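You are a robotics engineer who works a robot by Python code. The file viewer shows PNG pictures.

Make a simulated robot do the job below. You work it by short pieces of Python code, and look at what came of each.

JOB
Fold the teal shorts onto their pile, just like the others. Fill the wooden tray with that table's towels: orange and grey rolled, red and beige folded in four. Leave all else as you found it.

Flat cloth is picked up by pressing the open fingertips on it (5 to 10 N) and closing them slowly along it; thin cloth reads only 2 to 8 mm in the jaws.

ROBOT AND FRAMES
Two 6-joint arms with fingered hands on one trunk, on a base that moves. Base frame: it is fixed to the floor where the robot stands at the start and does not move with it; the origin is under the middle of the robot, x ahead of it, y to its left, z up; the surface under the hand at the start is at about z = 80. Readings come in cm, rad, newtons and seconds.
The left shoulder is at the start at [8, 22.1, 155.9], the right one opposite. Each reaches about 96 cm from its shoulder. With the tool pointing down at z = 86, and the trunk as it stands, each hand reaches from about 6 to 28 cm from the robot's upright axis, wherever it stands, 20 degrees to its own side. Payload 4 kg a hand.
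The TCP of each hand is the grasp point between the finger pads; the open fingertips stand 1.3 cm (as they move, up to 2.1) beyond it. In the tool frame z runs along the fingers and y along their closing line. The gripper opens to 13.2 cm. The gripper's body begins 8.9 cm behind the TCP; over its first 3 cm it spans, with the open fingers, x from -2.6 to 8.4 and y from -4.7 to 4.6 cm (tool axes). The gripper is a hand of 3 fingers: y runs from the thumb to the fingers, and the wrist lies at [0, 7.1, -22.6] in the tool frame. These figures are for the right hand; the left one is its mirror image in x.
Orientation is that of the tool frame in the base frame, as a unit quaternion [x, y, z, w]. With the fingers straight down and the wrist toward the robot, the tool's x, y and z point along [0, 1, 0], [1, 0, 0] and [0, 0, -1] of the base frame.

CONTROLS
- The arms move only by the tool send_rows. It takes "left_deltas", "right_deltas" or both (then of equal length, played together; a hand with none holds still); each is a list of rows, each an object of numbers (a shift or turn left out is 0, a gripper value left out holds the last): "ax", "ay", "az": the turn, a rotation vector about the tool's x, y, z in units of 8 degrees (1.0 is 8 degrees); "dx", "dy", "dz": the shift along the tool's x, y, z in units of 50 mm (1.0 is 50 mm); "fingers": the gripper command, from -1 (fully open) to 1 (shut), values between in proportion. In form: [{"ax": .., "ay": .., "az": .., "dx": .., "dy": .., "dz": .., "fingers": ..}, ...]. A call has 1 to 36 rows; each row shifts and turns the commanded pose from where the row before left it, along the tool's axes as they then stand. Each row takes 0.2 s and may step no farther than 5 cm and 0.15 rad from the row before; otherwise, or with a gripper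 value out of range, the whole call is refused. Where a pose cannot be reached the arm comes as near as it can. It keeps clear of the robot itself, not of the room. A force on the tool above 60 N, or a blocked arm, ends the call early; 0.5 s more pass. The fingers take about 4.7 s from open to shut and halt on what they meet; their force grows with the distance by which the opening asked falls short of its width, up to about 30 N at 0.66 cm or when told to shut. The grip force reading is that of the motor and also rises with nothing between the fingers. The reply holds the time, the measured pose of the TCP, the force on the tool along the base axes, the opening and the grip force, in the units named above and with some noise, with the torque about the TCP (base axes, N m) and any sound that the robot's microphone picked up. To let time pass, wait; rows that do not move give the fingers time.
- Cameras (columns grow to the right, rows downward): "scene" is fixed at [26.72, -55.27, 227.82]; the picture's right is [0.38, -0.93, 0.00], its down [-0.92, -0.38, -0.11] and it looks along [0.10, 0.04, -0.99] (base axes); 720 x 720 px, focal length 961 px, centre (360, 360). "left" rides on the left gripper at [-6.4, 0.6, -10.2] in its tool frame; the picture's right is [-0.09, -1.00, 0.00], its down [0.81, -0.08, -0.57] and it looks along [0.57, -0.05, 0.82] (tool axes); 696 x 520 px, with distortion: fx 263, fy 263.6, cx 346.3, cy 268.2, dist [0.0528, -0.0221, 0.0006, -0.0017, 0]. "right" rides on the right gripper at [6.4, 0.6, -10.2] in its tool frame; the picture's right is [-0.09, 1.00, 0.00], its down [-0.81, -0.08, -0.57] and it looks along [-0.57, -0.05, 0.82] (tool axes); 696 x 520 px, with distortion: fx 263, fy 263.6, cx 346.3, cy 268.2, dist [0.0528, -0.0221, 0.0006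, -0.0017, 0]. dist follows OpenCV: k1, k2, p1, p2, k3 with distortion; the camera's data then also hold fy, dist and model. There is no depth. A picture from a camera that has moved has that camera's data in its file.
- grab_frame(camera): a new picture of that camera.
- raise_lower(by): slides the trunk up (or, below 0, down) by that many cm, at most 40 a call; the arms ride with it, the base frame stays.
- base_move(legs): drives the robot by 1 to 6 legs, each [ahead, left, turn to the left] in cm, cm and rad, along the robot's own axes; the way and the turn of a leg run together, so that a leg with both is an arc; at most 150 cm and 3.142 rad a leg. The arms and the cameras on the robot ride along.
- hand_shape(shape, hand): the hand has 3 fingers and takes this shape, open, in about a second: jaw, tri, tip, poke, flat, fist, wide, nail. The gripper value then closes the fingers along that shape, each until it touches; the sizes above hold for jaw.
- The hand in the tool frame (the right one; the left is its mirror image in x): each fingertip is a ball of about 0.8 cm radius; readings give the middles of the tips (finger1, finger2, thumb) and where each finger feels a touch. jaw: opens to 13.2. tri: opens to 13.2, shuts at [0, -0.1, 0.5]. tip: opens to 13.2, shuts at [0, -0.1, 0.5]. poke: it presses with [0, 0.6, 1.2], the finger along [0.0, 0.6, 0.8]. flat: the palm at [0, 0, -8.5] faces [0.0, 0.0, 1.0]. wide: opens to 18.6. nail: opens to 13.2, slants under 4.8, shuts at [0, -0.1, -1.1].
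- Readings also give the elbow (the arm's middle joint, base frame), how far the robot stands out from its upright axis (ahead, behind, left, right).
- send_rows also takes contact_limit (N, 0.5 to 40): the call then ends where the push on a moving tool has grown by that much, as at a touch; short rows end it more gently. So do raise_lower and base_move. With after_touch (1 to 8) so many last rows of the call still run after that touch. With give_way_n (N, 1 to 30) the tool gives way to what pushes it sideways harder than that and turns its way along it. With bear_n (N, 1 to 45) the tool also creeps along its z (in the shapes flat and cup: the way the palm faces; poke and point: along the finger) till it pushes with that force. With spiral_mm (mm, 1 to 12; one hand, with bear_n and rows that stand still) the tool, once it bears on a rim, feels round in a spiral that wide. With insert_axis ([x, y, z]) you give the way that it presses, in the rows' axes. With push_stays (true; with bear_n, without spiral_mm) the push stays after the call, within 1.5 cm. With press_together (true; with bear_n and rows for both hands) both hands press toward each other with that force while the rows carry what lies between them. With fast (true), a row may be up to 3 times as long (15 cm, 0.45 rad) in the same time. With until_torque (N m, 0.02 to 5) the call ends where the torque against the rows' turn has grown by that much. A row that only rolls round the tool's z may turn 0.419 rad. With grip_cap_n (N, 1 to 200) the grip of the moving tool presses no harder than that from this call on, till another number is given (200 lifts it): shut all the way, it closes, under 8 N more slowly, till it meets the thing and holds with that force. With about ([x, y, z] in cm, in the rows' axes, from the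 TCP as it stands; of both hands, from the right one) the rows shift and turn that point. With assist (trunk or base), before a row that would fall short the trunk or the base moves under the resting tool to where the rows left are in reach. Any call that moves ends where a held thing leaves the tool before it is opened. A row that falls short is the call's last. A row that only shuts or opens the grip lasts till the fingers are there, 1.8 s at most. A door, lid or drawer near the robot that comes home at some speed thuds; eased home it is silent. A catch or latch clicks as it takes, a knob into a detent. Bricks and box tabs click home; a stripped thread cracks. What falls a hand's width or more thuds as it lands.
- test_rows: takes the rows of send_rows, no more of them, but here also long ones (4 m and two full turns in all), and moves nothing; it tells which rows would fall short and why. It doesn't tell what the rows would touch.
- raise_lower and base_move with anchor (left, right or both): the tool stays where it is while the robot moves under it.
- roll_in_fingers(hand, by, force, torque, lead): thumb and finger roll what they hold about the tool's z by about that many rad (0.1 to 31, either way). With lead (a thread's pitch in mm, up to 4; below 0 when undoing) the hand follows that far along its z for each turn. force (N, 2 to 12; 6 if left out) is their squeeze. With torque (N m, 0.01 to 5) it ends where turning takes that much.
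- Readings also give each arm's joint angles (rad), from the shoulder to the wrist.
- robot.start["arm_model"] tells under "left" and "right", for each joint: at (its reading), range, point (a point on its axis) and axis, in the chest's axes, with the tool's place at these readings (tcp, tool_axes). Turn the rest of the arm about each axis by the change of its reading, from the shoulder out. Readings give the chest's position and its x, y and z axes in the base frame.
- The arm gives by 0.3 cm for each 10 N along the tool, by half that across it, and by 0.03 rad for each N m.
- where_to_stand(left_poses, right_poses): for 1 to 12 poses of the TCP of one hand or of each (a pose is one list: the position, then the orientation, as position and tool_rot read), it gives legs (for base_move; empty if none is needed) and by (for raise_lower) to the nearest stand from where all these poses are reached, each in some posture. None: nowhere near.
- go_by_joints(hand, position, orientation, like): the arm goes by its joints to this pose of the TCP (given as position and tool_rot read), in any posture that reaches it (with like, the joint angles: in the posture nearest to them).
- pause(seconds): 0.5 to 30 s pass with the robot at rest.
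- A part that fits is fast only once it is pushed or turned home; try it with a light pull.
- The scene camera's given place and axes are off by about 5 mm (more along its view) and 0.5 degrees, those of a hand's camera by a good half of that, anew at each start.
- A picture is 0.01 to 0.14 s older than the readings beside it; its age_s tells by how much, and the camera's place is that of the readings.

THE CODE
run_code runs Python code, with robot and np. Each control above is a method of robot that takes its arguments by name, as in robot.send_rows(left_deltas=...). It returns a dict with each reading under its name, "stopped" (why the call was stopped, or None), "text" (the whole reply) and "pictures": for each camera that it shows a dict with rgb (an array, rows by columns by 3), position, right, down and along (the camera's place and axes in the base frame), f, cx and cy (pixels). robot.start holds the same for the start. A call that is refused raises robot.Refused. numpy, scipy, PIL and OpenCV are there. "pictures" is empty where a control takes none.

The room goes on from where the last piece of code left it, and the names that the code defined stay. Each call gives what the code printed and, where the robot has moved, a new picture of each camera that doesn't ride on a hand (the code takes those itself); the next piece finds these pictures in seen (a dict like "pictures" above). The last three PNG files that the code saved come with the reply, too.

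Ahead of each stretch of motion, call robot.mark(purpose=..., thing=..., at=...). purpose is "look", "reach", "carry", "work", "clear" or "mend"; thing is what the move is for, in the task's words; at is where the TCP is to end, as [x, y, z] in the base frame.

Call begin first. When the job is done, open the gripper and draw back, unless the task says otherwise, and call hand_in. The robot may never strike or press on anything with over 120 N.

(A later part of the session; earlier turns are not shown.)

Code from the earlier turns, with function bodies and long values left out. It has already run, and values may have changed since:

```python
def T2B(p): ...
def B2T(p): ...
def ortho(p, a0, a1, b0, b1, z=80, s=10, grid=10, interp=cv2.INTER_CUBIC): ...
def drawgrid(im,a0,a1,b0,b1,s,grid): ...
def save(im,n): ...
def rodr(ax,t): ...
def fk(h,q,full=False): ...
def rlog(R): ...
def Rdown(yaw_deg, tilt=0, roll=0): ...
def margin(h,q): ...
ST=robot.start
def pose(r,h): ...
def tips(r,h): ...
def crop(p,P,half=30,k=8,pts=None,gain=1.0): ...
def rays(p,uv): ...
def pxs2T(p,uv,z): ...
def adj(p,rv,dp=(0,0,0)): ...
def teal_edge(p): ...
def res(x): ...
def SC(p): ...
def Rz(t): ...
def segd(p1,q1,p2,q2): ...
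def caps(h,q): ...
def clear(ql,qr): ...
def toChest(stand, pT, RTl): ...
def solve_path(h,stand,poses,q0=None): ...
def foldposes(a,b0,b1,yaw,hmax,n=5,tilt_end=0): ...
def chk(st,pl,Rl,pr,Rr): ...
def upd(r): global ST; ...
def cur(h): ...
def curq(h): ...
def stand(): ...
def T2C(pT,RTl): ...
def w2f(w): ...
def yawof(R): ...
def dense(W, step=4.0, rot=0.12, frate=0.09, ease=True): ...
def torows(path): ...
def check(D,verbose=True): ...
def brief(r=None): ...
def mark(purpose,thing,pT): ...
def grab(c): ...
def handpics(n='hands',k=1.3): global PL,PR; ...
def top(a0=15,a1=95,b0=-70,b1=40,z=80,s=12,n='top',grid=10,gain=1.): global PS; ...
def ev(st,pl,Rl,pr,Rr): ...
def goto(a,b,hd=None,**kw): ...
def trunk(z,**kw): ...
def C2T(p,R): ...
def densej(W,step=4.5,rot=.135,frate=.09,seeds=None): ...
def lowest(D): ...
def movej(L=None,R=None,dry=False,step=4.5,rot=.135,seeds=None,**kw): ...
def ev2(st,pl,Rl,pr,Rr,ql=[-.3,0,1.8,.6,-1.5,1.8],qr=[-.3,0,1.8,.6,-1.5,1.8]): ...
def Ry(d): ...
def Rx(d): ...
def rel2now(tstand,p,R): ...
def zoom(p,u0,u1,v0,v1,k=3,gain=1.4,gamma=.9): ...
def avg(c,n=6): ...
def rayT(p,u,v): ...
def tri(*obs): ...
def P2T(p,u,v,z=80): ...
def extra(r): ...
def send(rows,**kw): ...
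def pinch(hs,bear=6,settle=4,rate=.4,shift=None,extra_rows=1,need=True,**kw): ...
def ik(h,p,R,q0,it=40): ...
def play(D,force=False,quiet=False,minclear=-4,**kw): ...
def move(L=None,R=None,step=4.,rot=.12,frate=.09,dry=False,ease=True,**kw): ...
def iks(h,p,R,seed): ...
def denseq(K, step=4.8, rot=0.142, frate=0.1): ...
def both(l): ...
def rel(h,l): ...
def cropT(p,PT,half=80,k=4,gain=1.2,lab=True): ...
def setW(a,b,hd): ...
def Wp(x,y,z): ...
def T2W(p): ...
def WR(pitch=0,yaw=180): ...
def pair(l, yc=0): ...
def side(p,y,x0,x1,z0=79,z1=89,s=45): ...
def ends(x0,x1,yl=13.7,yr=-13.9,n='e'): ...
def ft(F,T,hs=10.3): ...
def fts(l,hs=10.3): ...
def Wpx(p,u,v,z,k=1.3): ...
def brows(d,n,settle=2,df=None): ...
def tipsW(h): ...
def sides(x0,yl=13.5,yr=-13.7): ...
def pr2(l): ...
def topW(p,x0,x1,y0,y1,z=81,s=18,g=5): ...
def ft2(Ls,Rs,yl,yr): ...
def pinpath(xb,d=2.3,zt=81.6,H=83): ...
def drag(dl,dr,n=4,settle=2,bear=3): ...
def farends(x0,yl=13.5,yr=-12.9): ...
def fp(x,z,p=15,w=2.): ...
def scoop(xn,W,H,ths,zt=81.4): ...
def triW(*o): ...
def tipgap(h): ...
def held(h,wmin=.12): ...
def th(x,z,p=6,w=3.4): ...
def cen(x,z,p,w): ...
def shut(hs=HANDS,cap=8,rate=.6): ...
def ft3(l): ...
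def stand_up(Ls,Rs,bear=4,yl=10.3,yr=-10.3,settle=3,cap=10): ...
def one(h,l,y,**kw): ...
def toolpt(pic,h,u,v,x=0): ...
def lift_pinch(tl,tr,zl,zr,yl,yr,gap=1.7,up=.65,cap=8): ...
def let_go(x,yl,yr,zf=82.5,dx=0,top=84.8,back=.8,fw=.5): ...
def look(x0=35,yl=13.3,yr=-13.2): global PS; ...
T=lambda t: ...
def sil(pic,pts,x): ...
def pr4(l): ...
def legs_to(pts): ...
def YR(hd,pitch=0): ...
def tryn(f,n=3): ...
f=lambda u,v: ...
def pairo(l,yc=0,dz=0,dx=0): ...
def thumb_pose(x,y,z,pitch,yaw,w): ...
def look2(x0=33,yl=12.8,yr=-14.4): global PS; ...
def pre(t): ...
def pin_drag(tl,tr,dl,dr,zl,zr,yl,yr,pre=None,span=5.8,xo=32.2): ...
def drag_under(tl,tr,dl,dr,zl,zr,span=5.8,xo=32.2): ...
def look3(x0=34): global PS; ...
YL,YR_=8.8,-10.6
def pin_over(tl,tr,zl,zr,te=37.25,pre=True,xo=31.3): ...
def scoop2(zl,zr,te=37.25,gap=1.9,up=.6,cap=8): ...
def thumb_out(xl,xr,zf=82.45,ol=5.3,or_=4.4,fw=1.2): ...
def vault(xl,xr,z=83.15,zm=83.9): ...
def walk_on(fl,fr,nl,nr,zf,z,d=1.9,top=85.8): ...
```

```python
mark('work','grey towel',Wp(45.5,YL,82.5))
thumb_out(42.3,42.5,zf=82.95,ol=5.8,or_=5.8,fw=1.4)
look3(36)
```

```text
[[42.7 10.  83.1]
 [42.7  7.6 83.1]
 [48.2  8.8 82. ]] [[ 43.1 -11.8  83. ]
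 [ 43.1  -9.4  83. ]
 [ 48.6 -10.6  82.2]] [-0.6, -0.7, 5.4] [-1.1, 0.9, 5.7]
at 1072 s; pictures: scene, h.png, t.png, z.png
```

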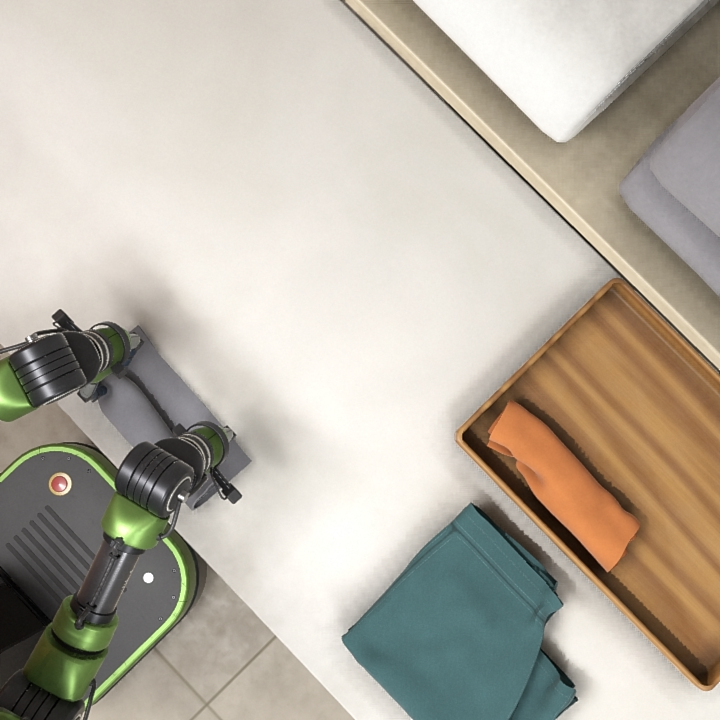

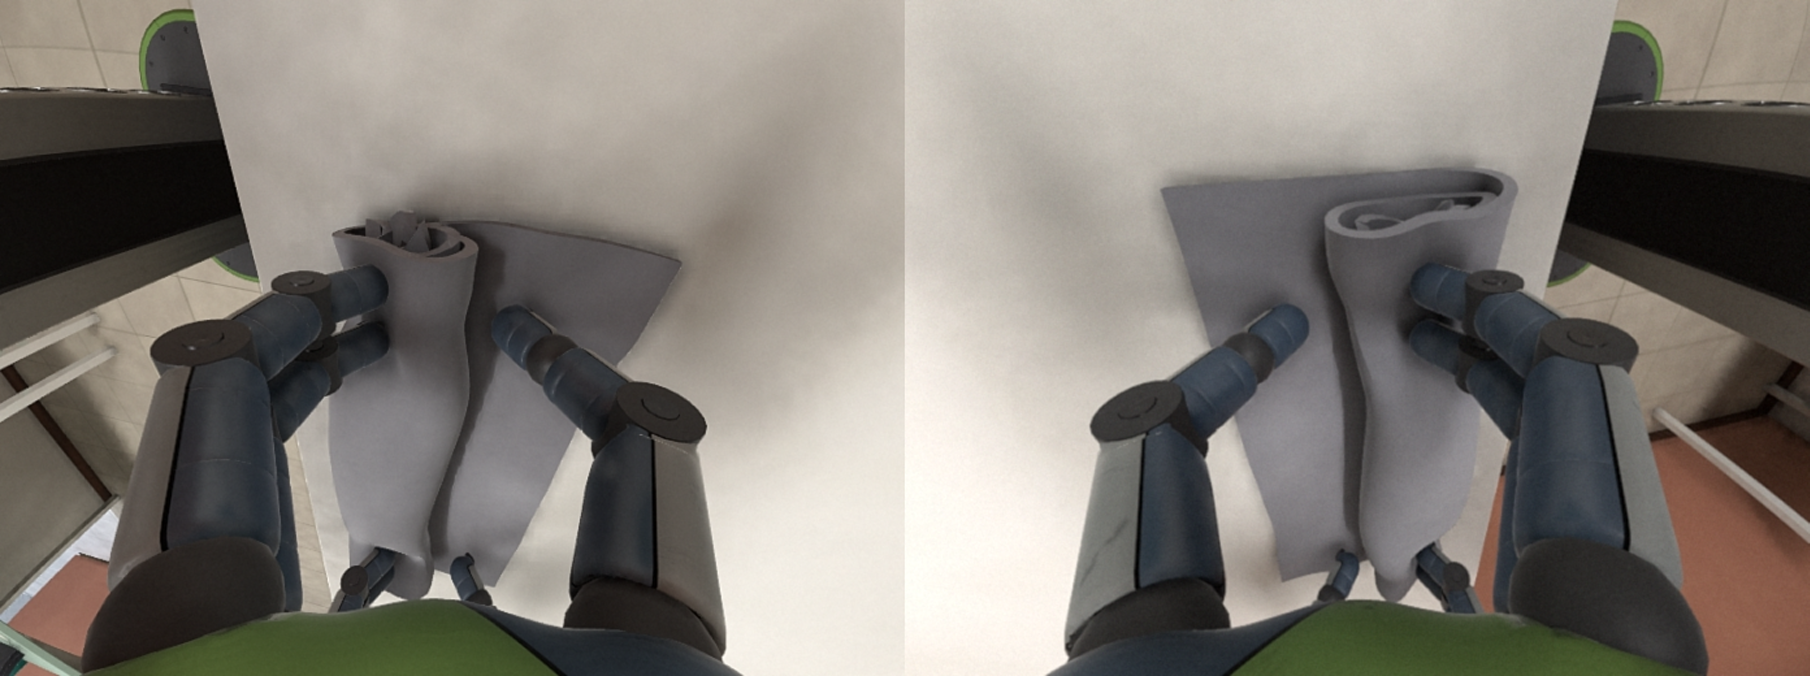

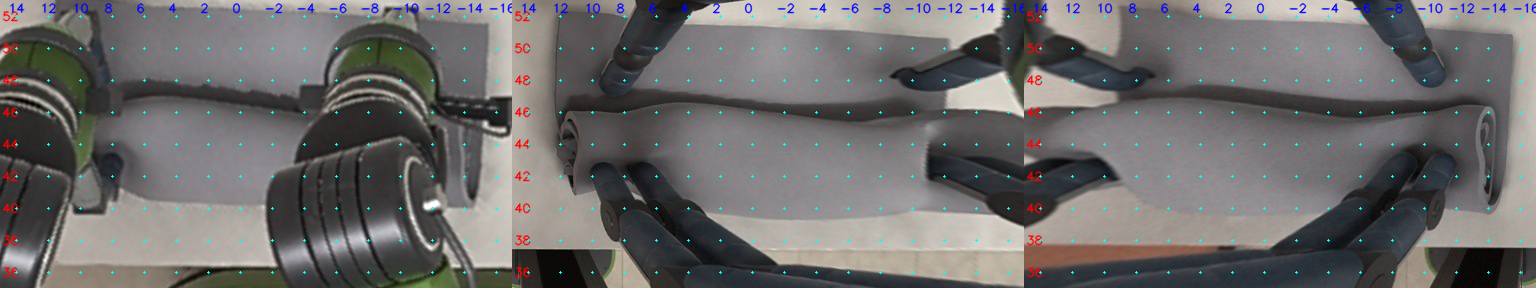

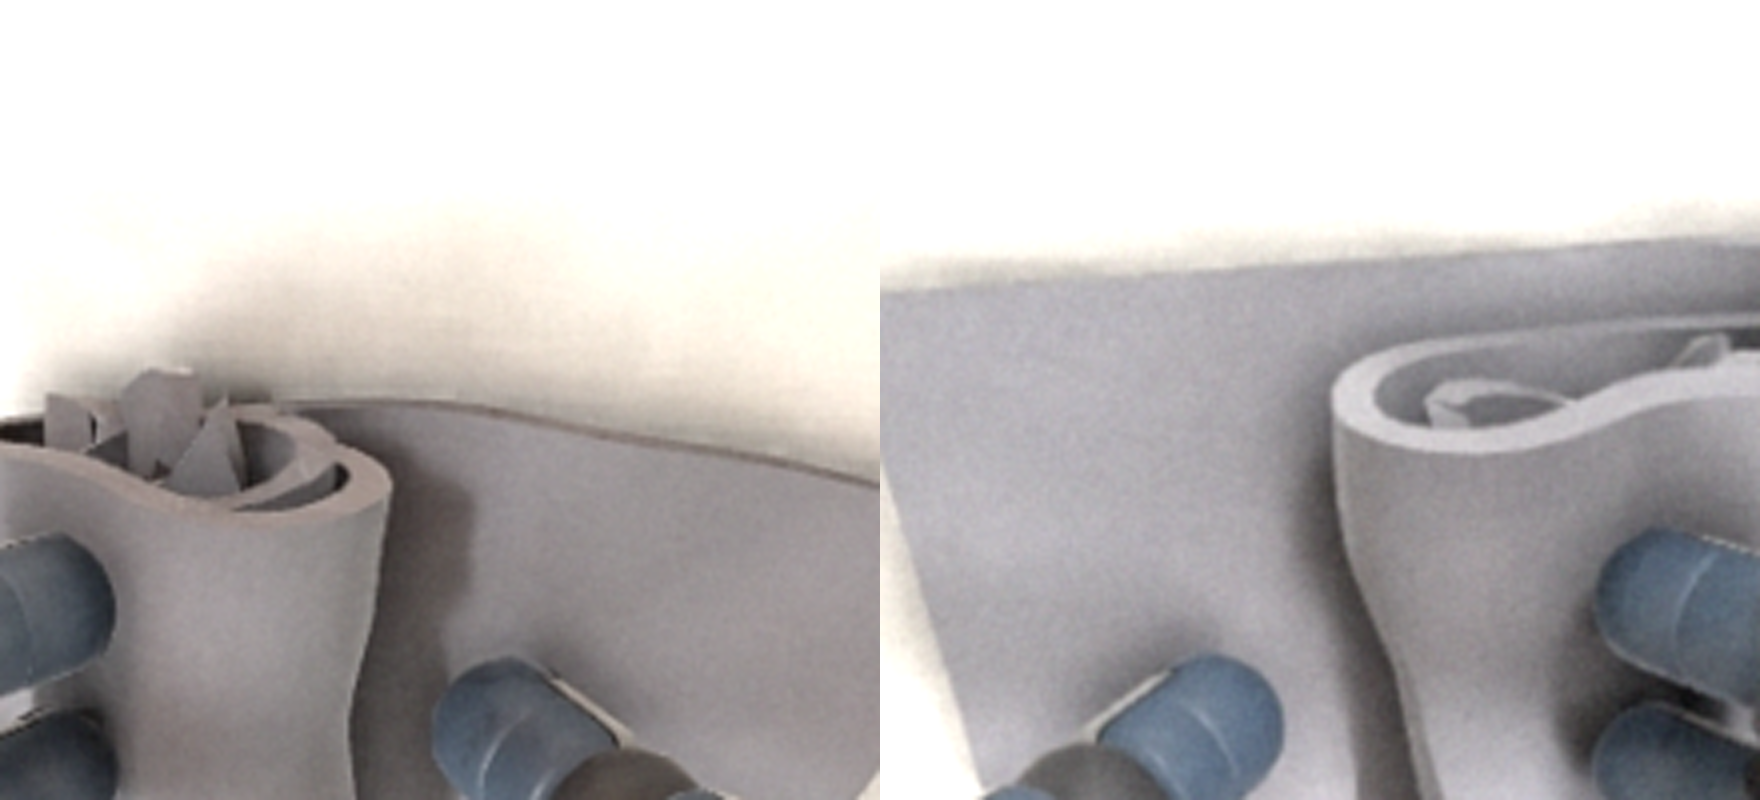

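```python
mark('work','grey towel',Wp(41.5,YL,84))
walk_on(42.7,43.0,46.1,46.1,82.95,82.9,d=1.8,top=86.2)
look3(36)
```

```text
[[38.9 10.  84.7]
 [38.8  7.6 84.9]
 [44.7  8.7 83. ]] [[ 38.8 -11.7  84.4]
 [ 38.7  -9.3  84.3]
 [ 44.7 -10.6  82.7]] [-1.4, -0.3, 8.8] [0.8, -0.6, 0.4]
at 1079 s; pictures: scene, h.png, t.png, z.png
```

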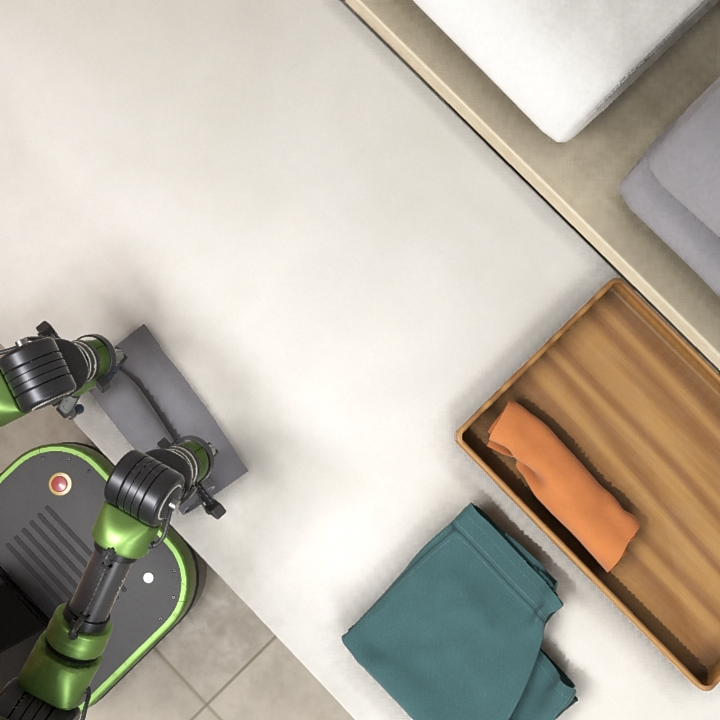

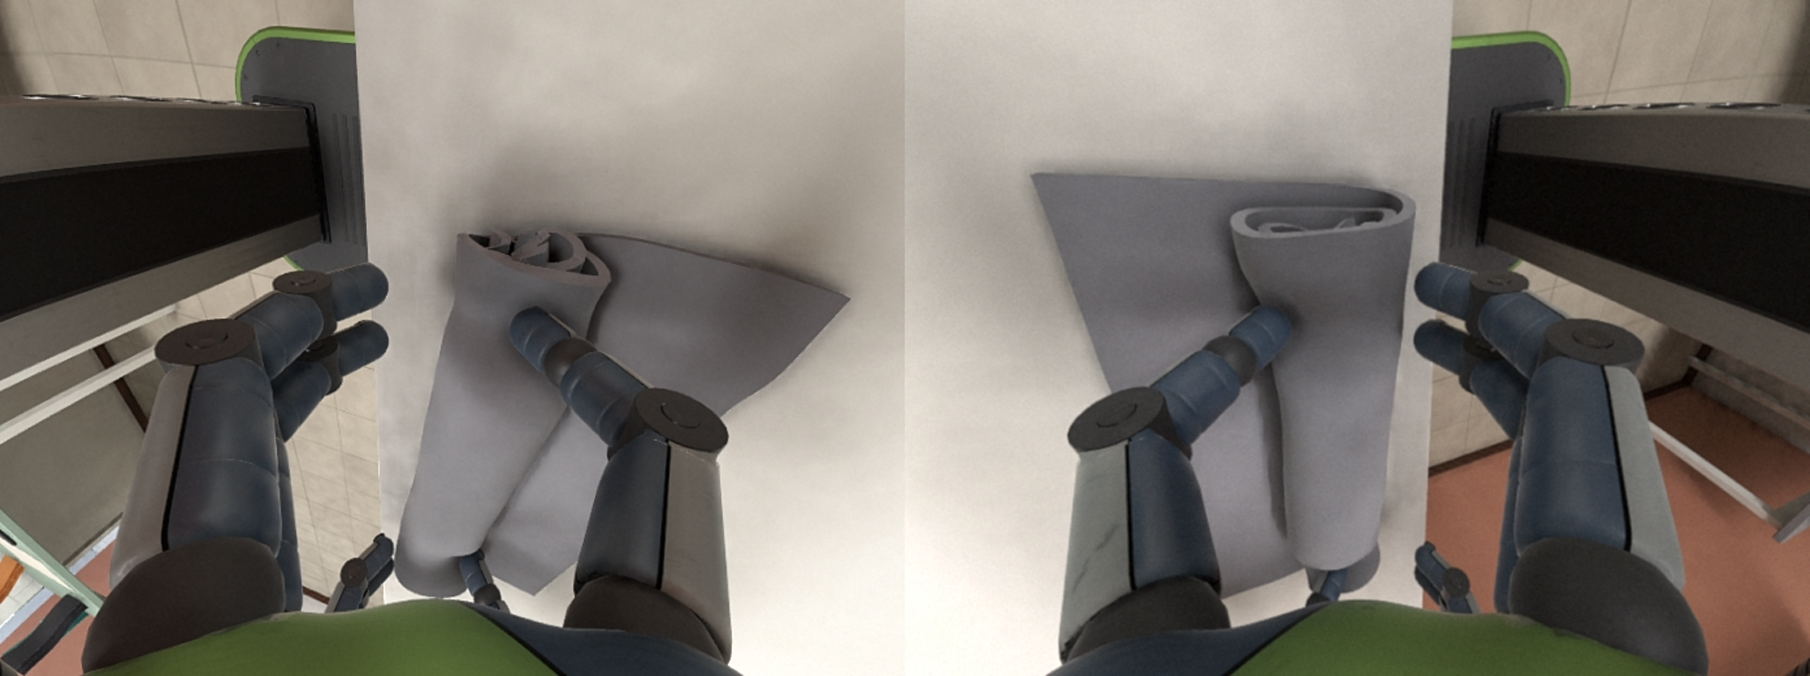

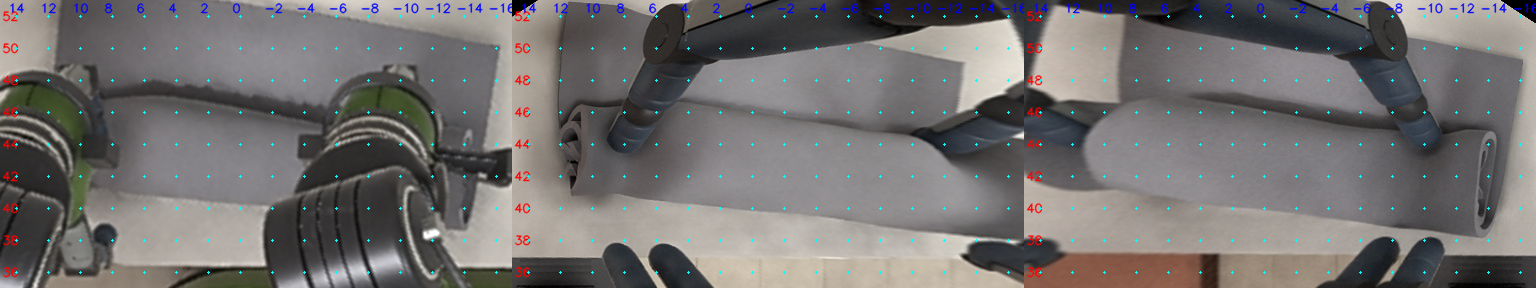

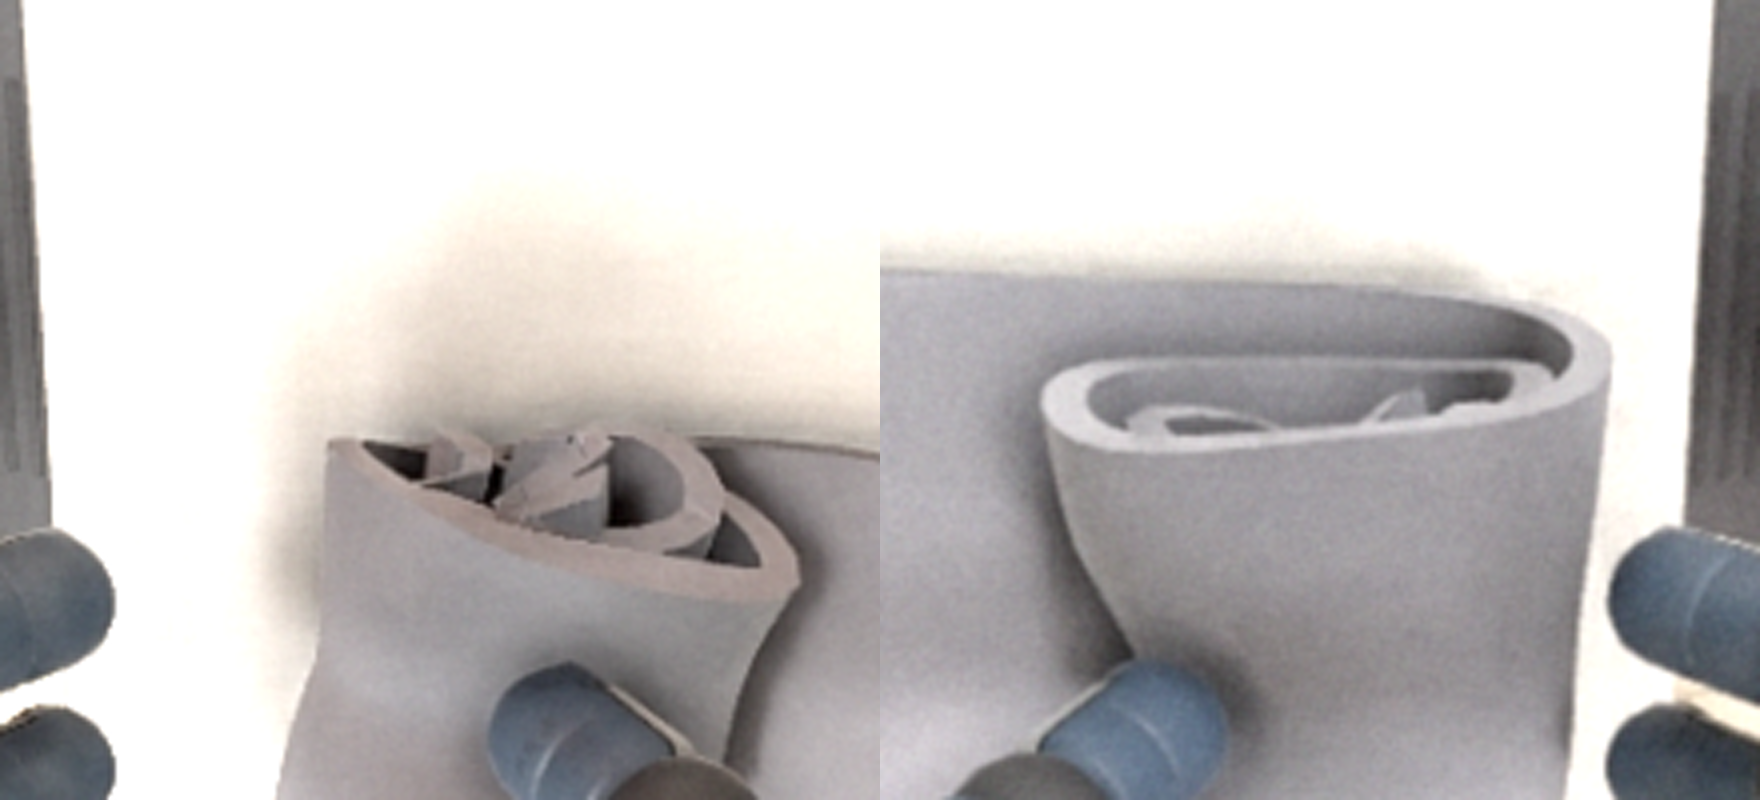

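```python
mark('work','grey towel',Wp(39.5,YR_,84))
one('right',[((38.6,85.8),(44.4,84.6)),((36.9,85.8),(42.6,84.8)),((36.7,84.6),(42.3,82.85))],YR_,step=1.4,quiet=True)
print(tipsW('right'),ST['right_wrist_force'])
look3(36)
```

```text
[[ 36.7 -11.8  84.5]
 [ 36.6  -9.4  84.4]
 [ 42.3 -10.7  83. ]] [0.6, -1.0, 2.5]
at 1080 s; pictures: scene, h.png, t.png, z.png
```

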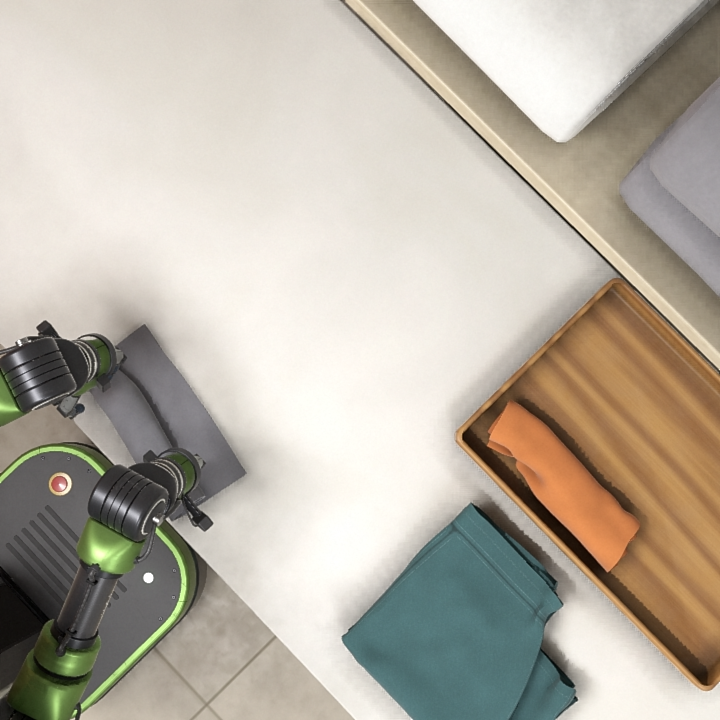

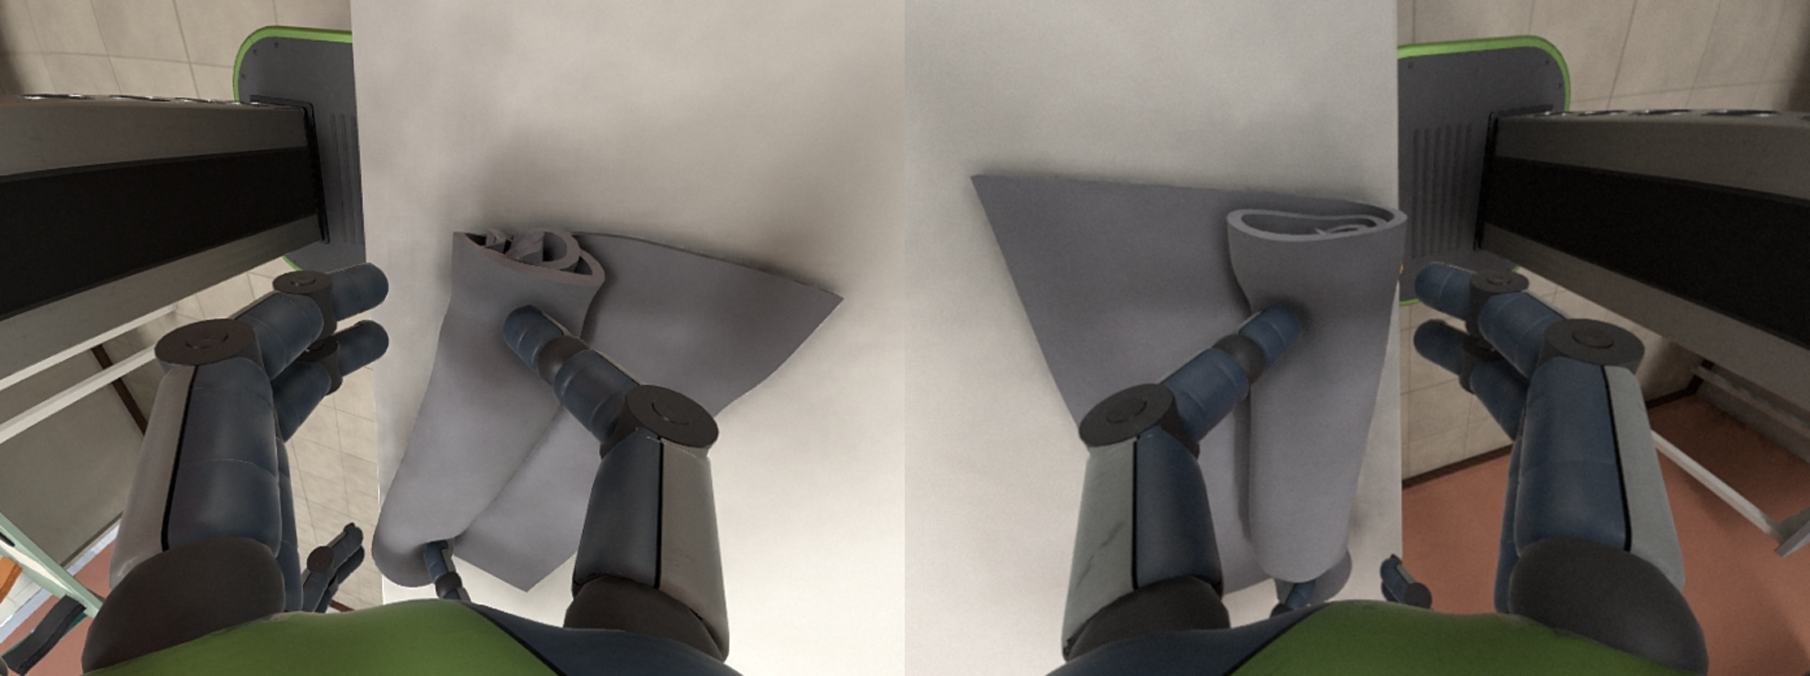

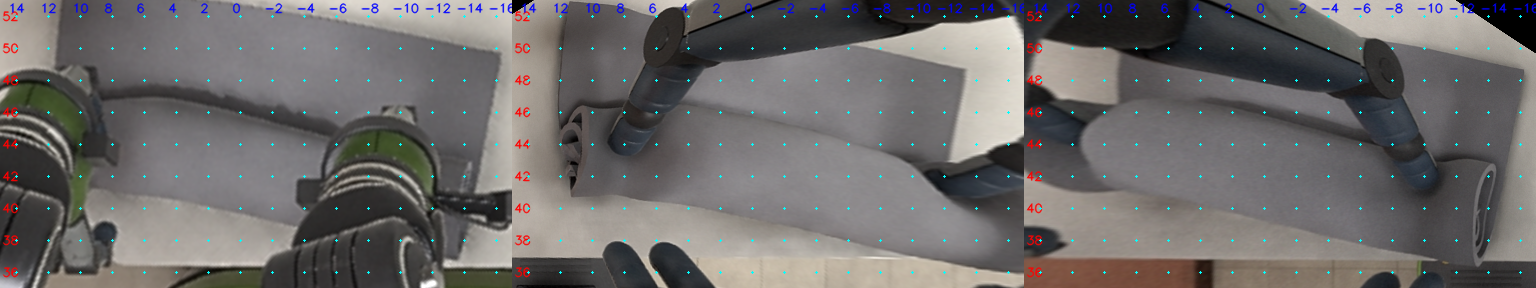

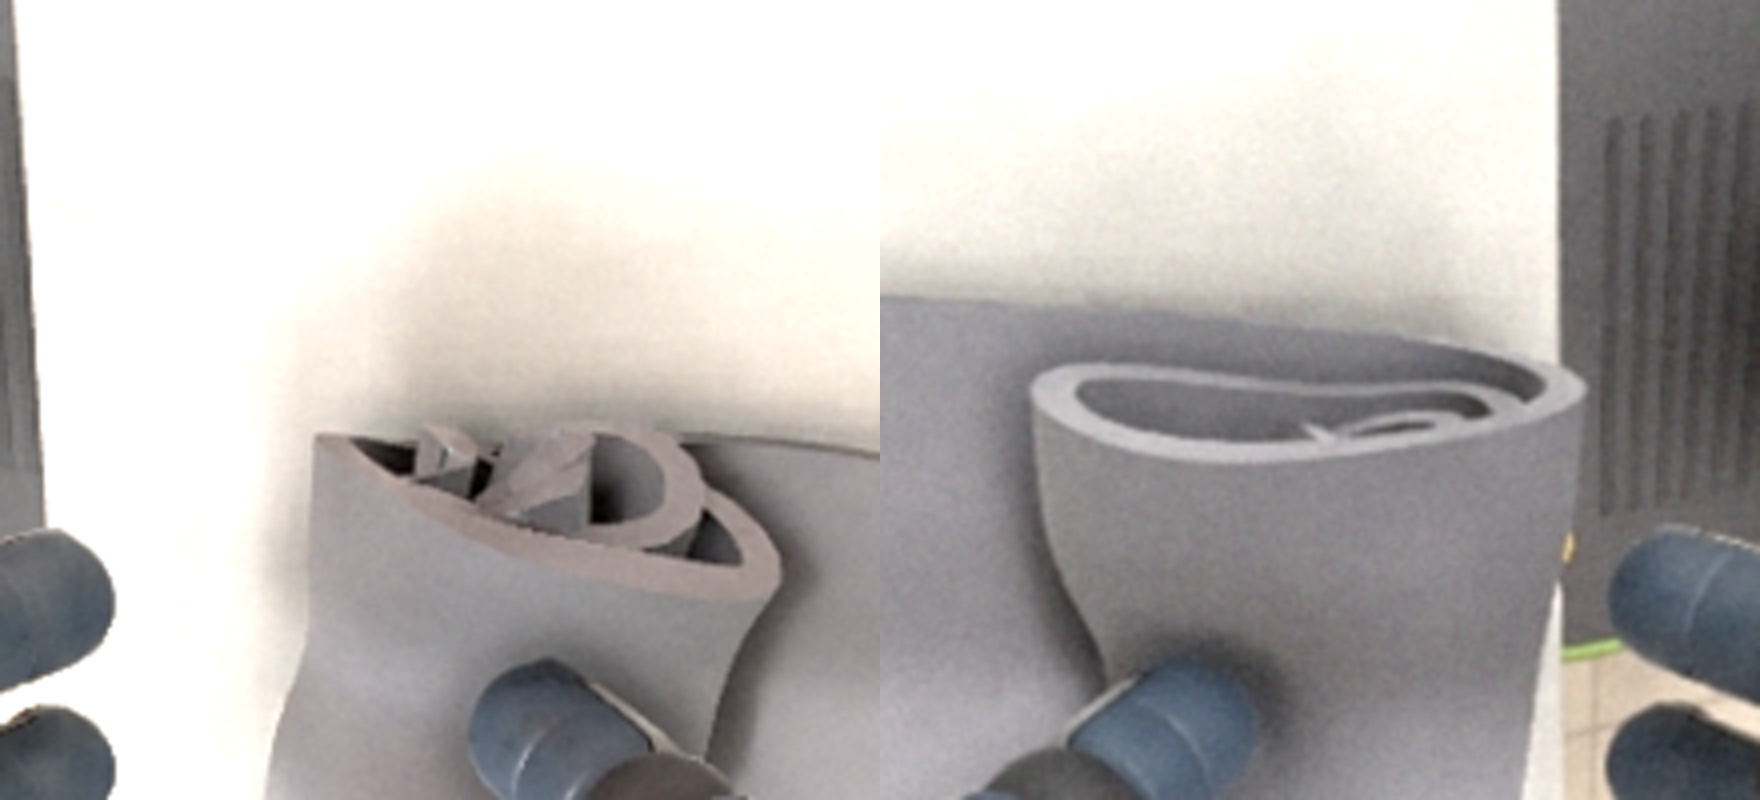

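```python
mark('mend','grey towel',Wp(39.5,YR_,86))
one('right',[((36.9,87.0),(42.6,86.0))],YR_,step=1.2,quiet=True)
print(tipsW('right'),ST['right_wrist_force'])
look3(34)
```

```text
[[ 37.  -11.8  86.8]
 [ 36.9  -9.4  86.7]
 [ 42.8 -10.7  86. ]] [-0.1, -0.1, 0.5]
at 1082 s; pictures: scene, h.png, t.png, z.png
```

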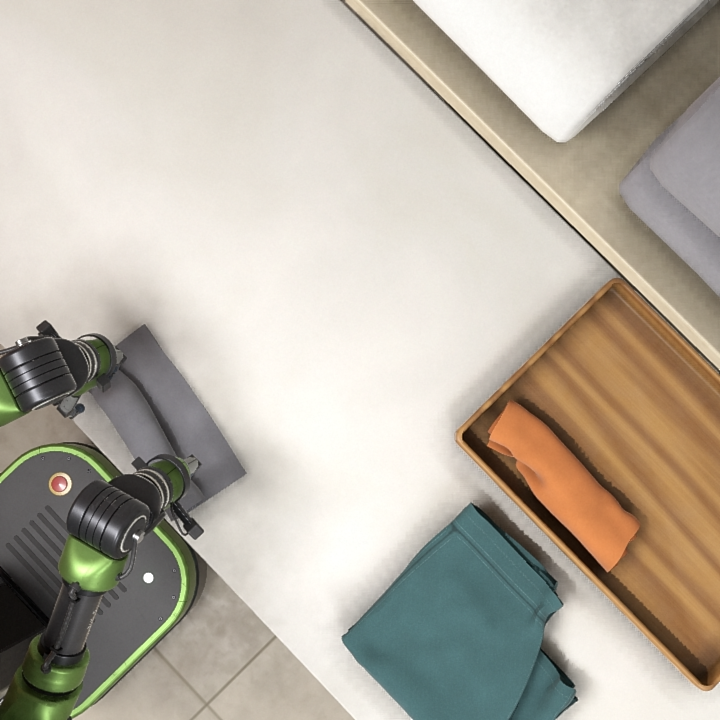

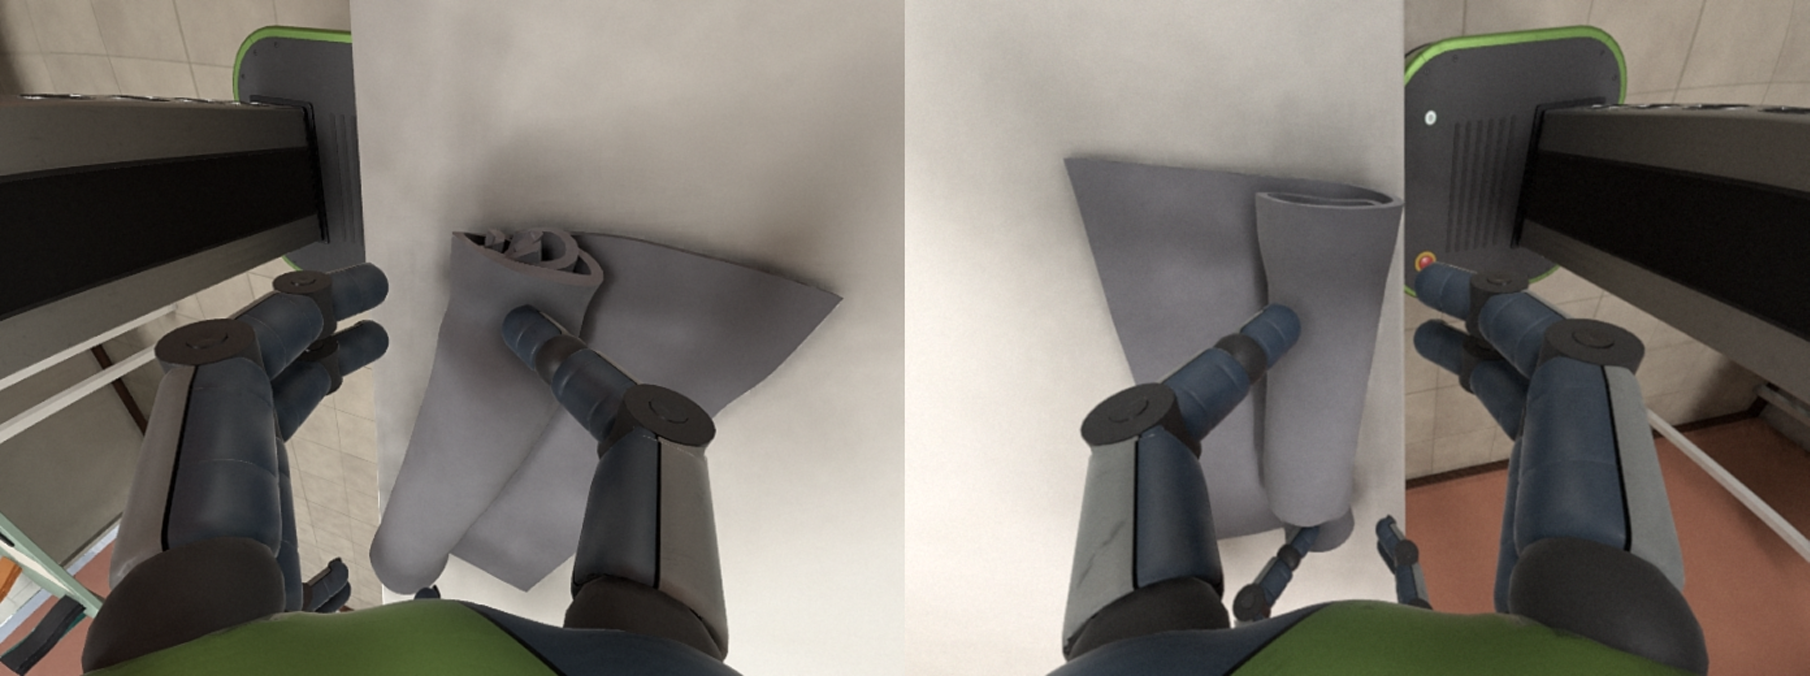

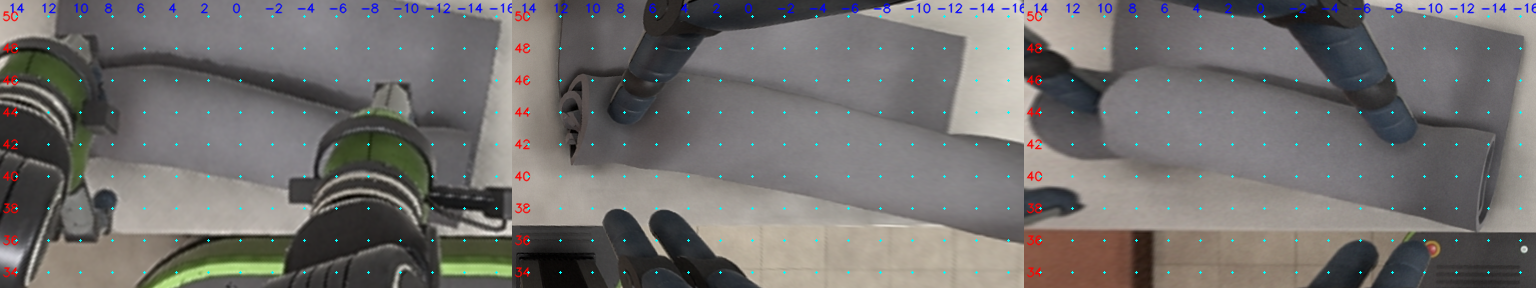

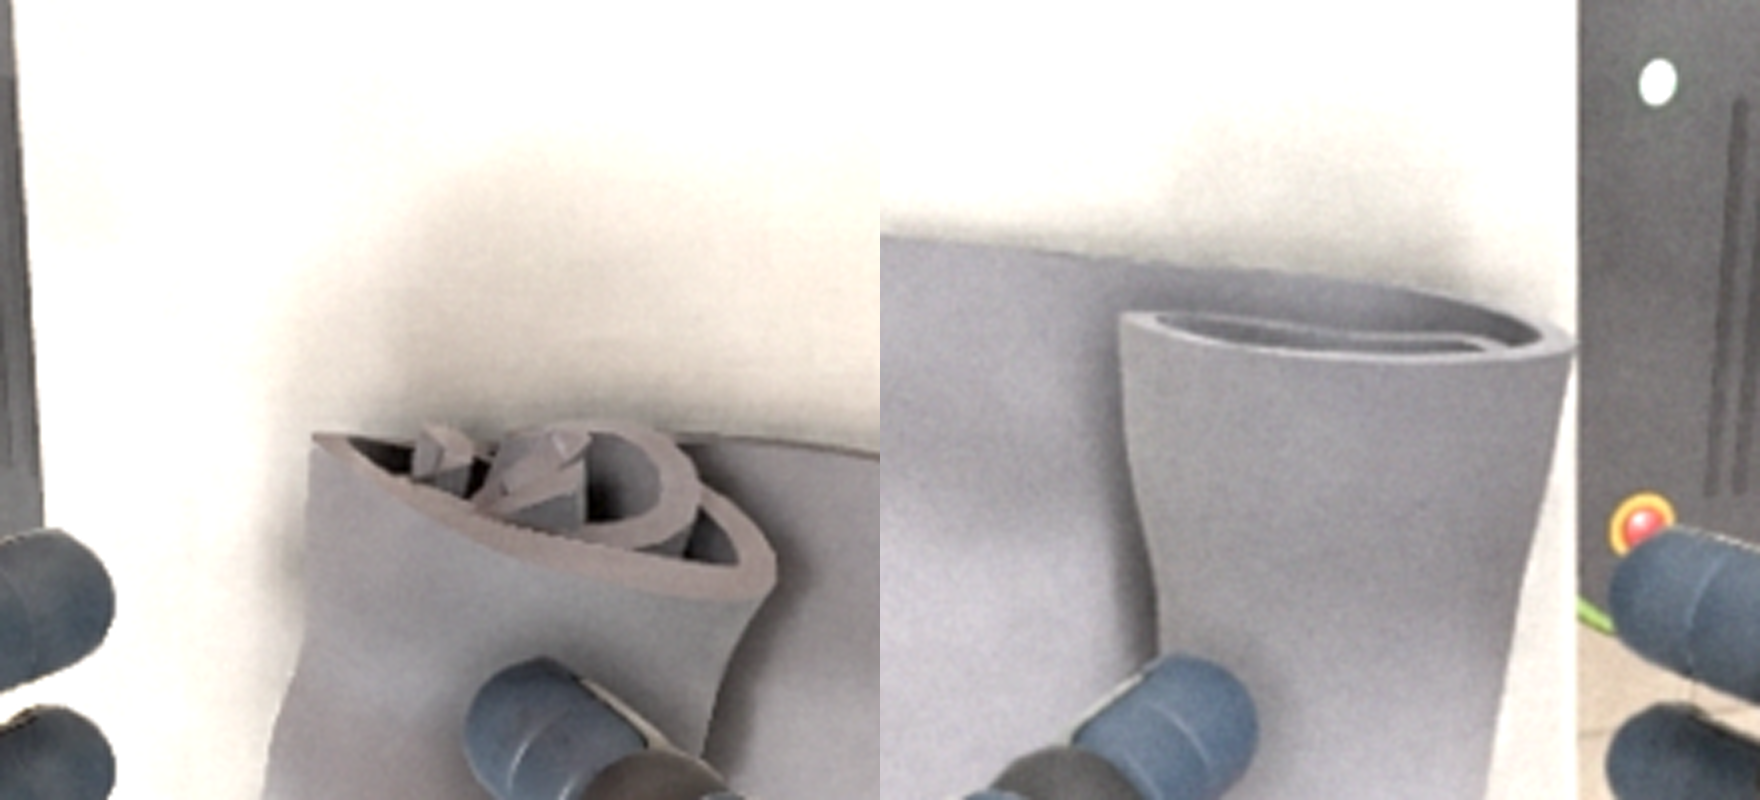

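```python
mark('work','grey towel',Wp(35.5,YR_,80.5))
one('right',[((35.0,86.8),(40.7,85.8)),((34.9,84.4),(40.7,82.95))],YR_,step=1.6,quiet=True)
print(tipsW('right'),ST['right_wrist_force'])
pin_over(44.4,40.7,82.95,82.9,pre=False,xo=30.8)
look3(32)
```

```text
[[ 35.  -11.7  84.4]
 [ 35.   -9.3  84.3]
 [ 40.7 -10.6  83.3]] [-0.6, -0.8, 4.6]
[[33.5 10.1 78.2]
 [33.4  7.7 78.2]
 [37.2  8.8 83.3]] [[ 33.4 -11.8  78.2]
 [ 33.4  -9.3  78.2]
 [ 37.2 -10.6  83.1]] [-0.4, 1.5, 0.7] [-2.6, 1.2, 6.0]
at 1087 s; pictures: scene, h.png, t.png, z.png
```

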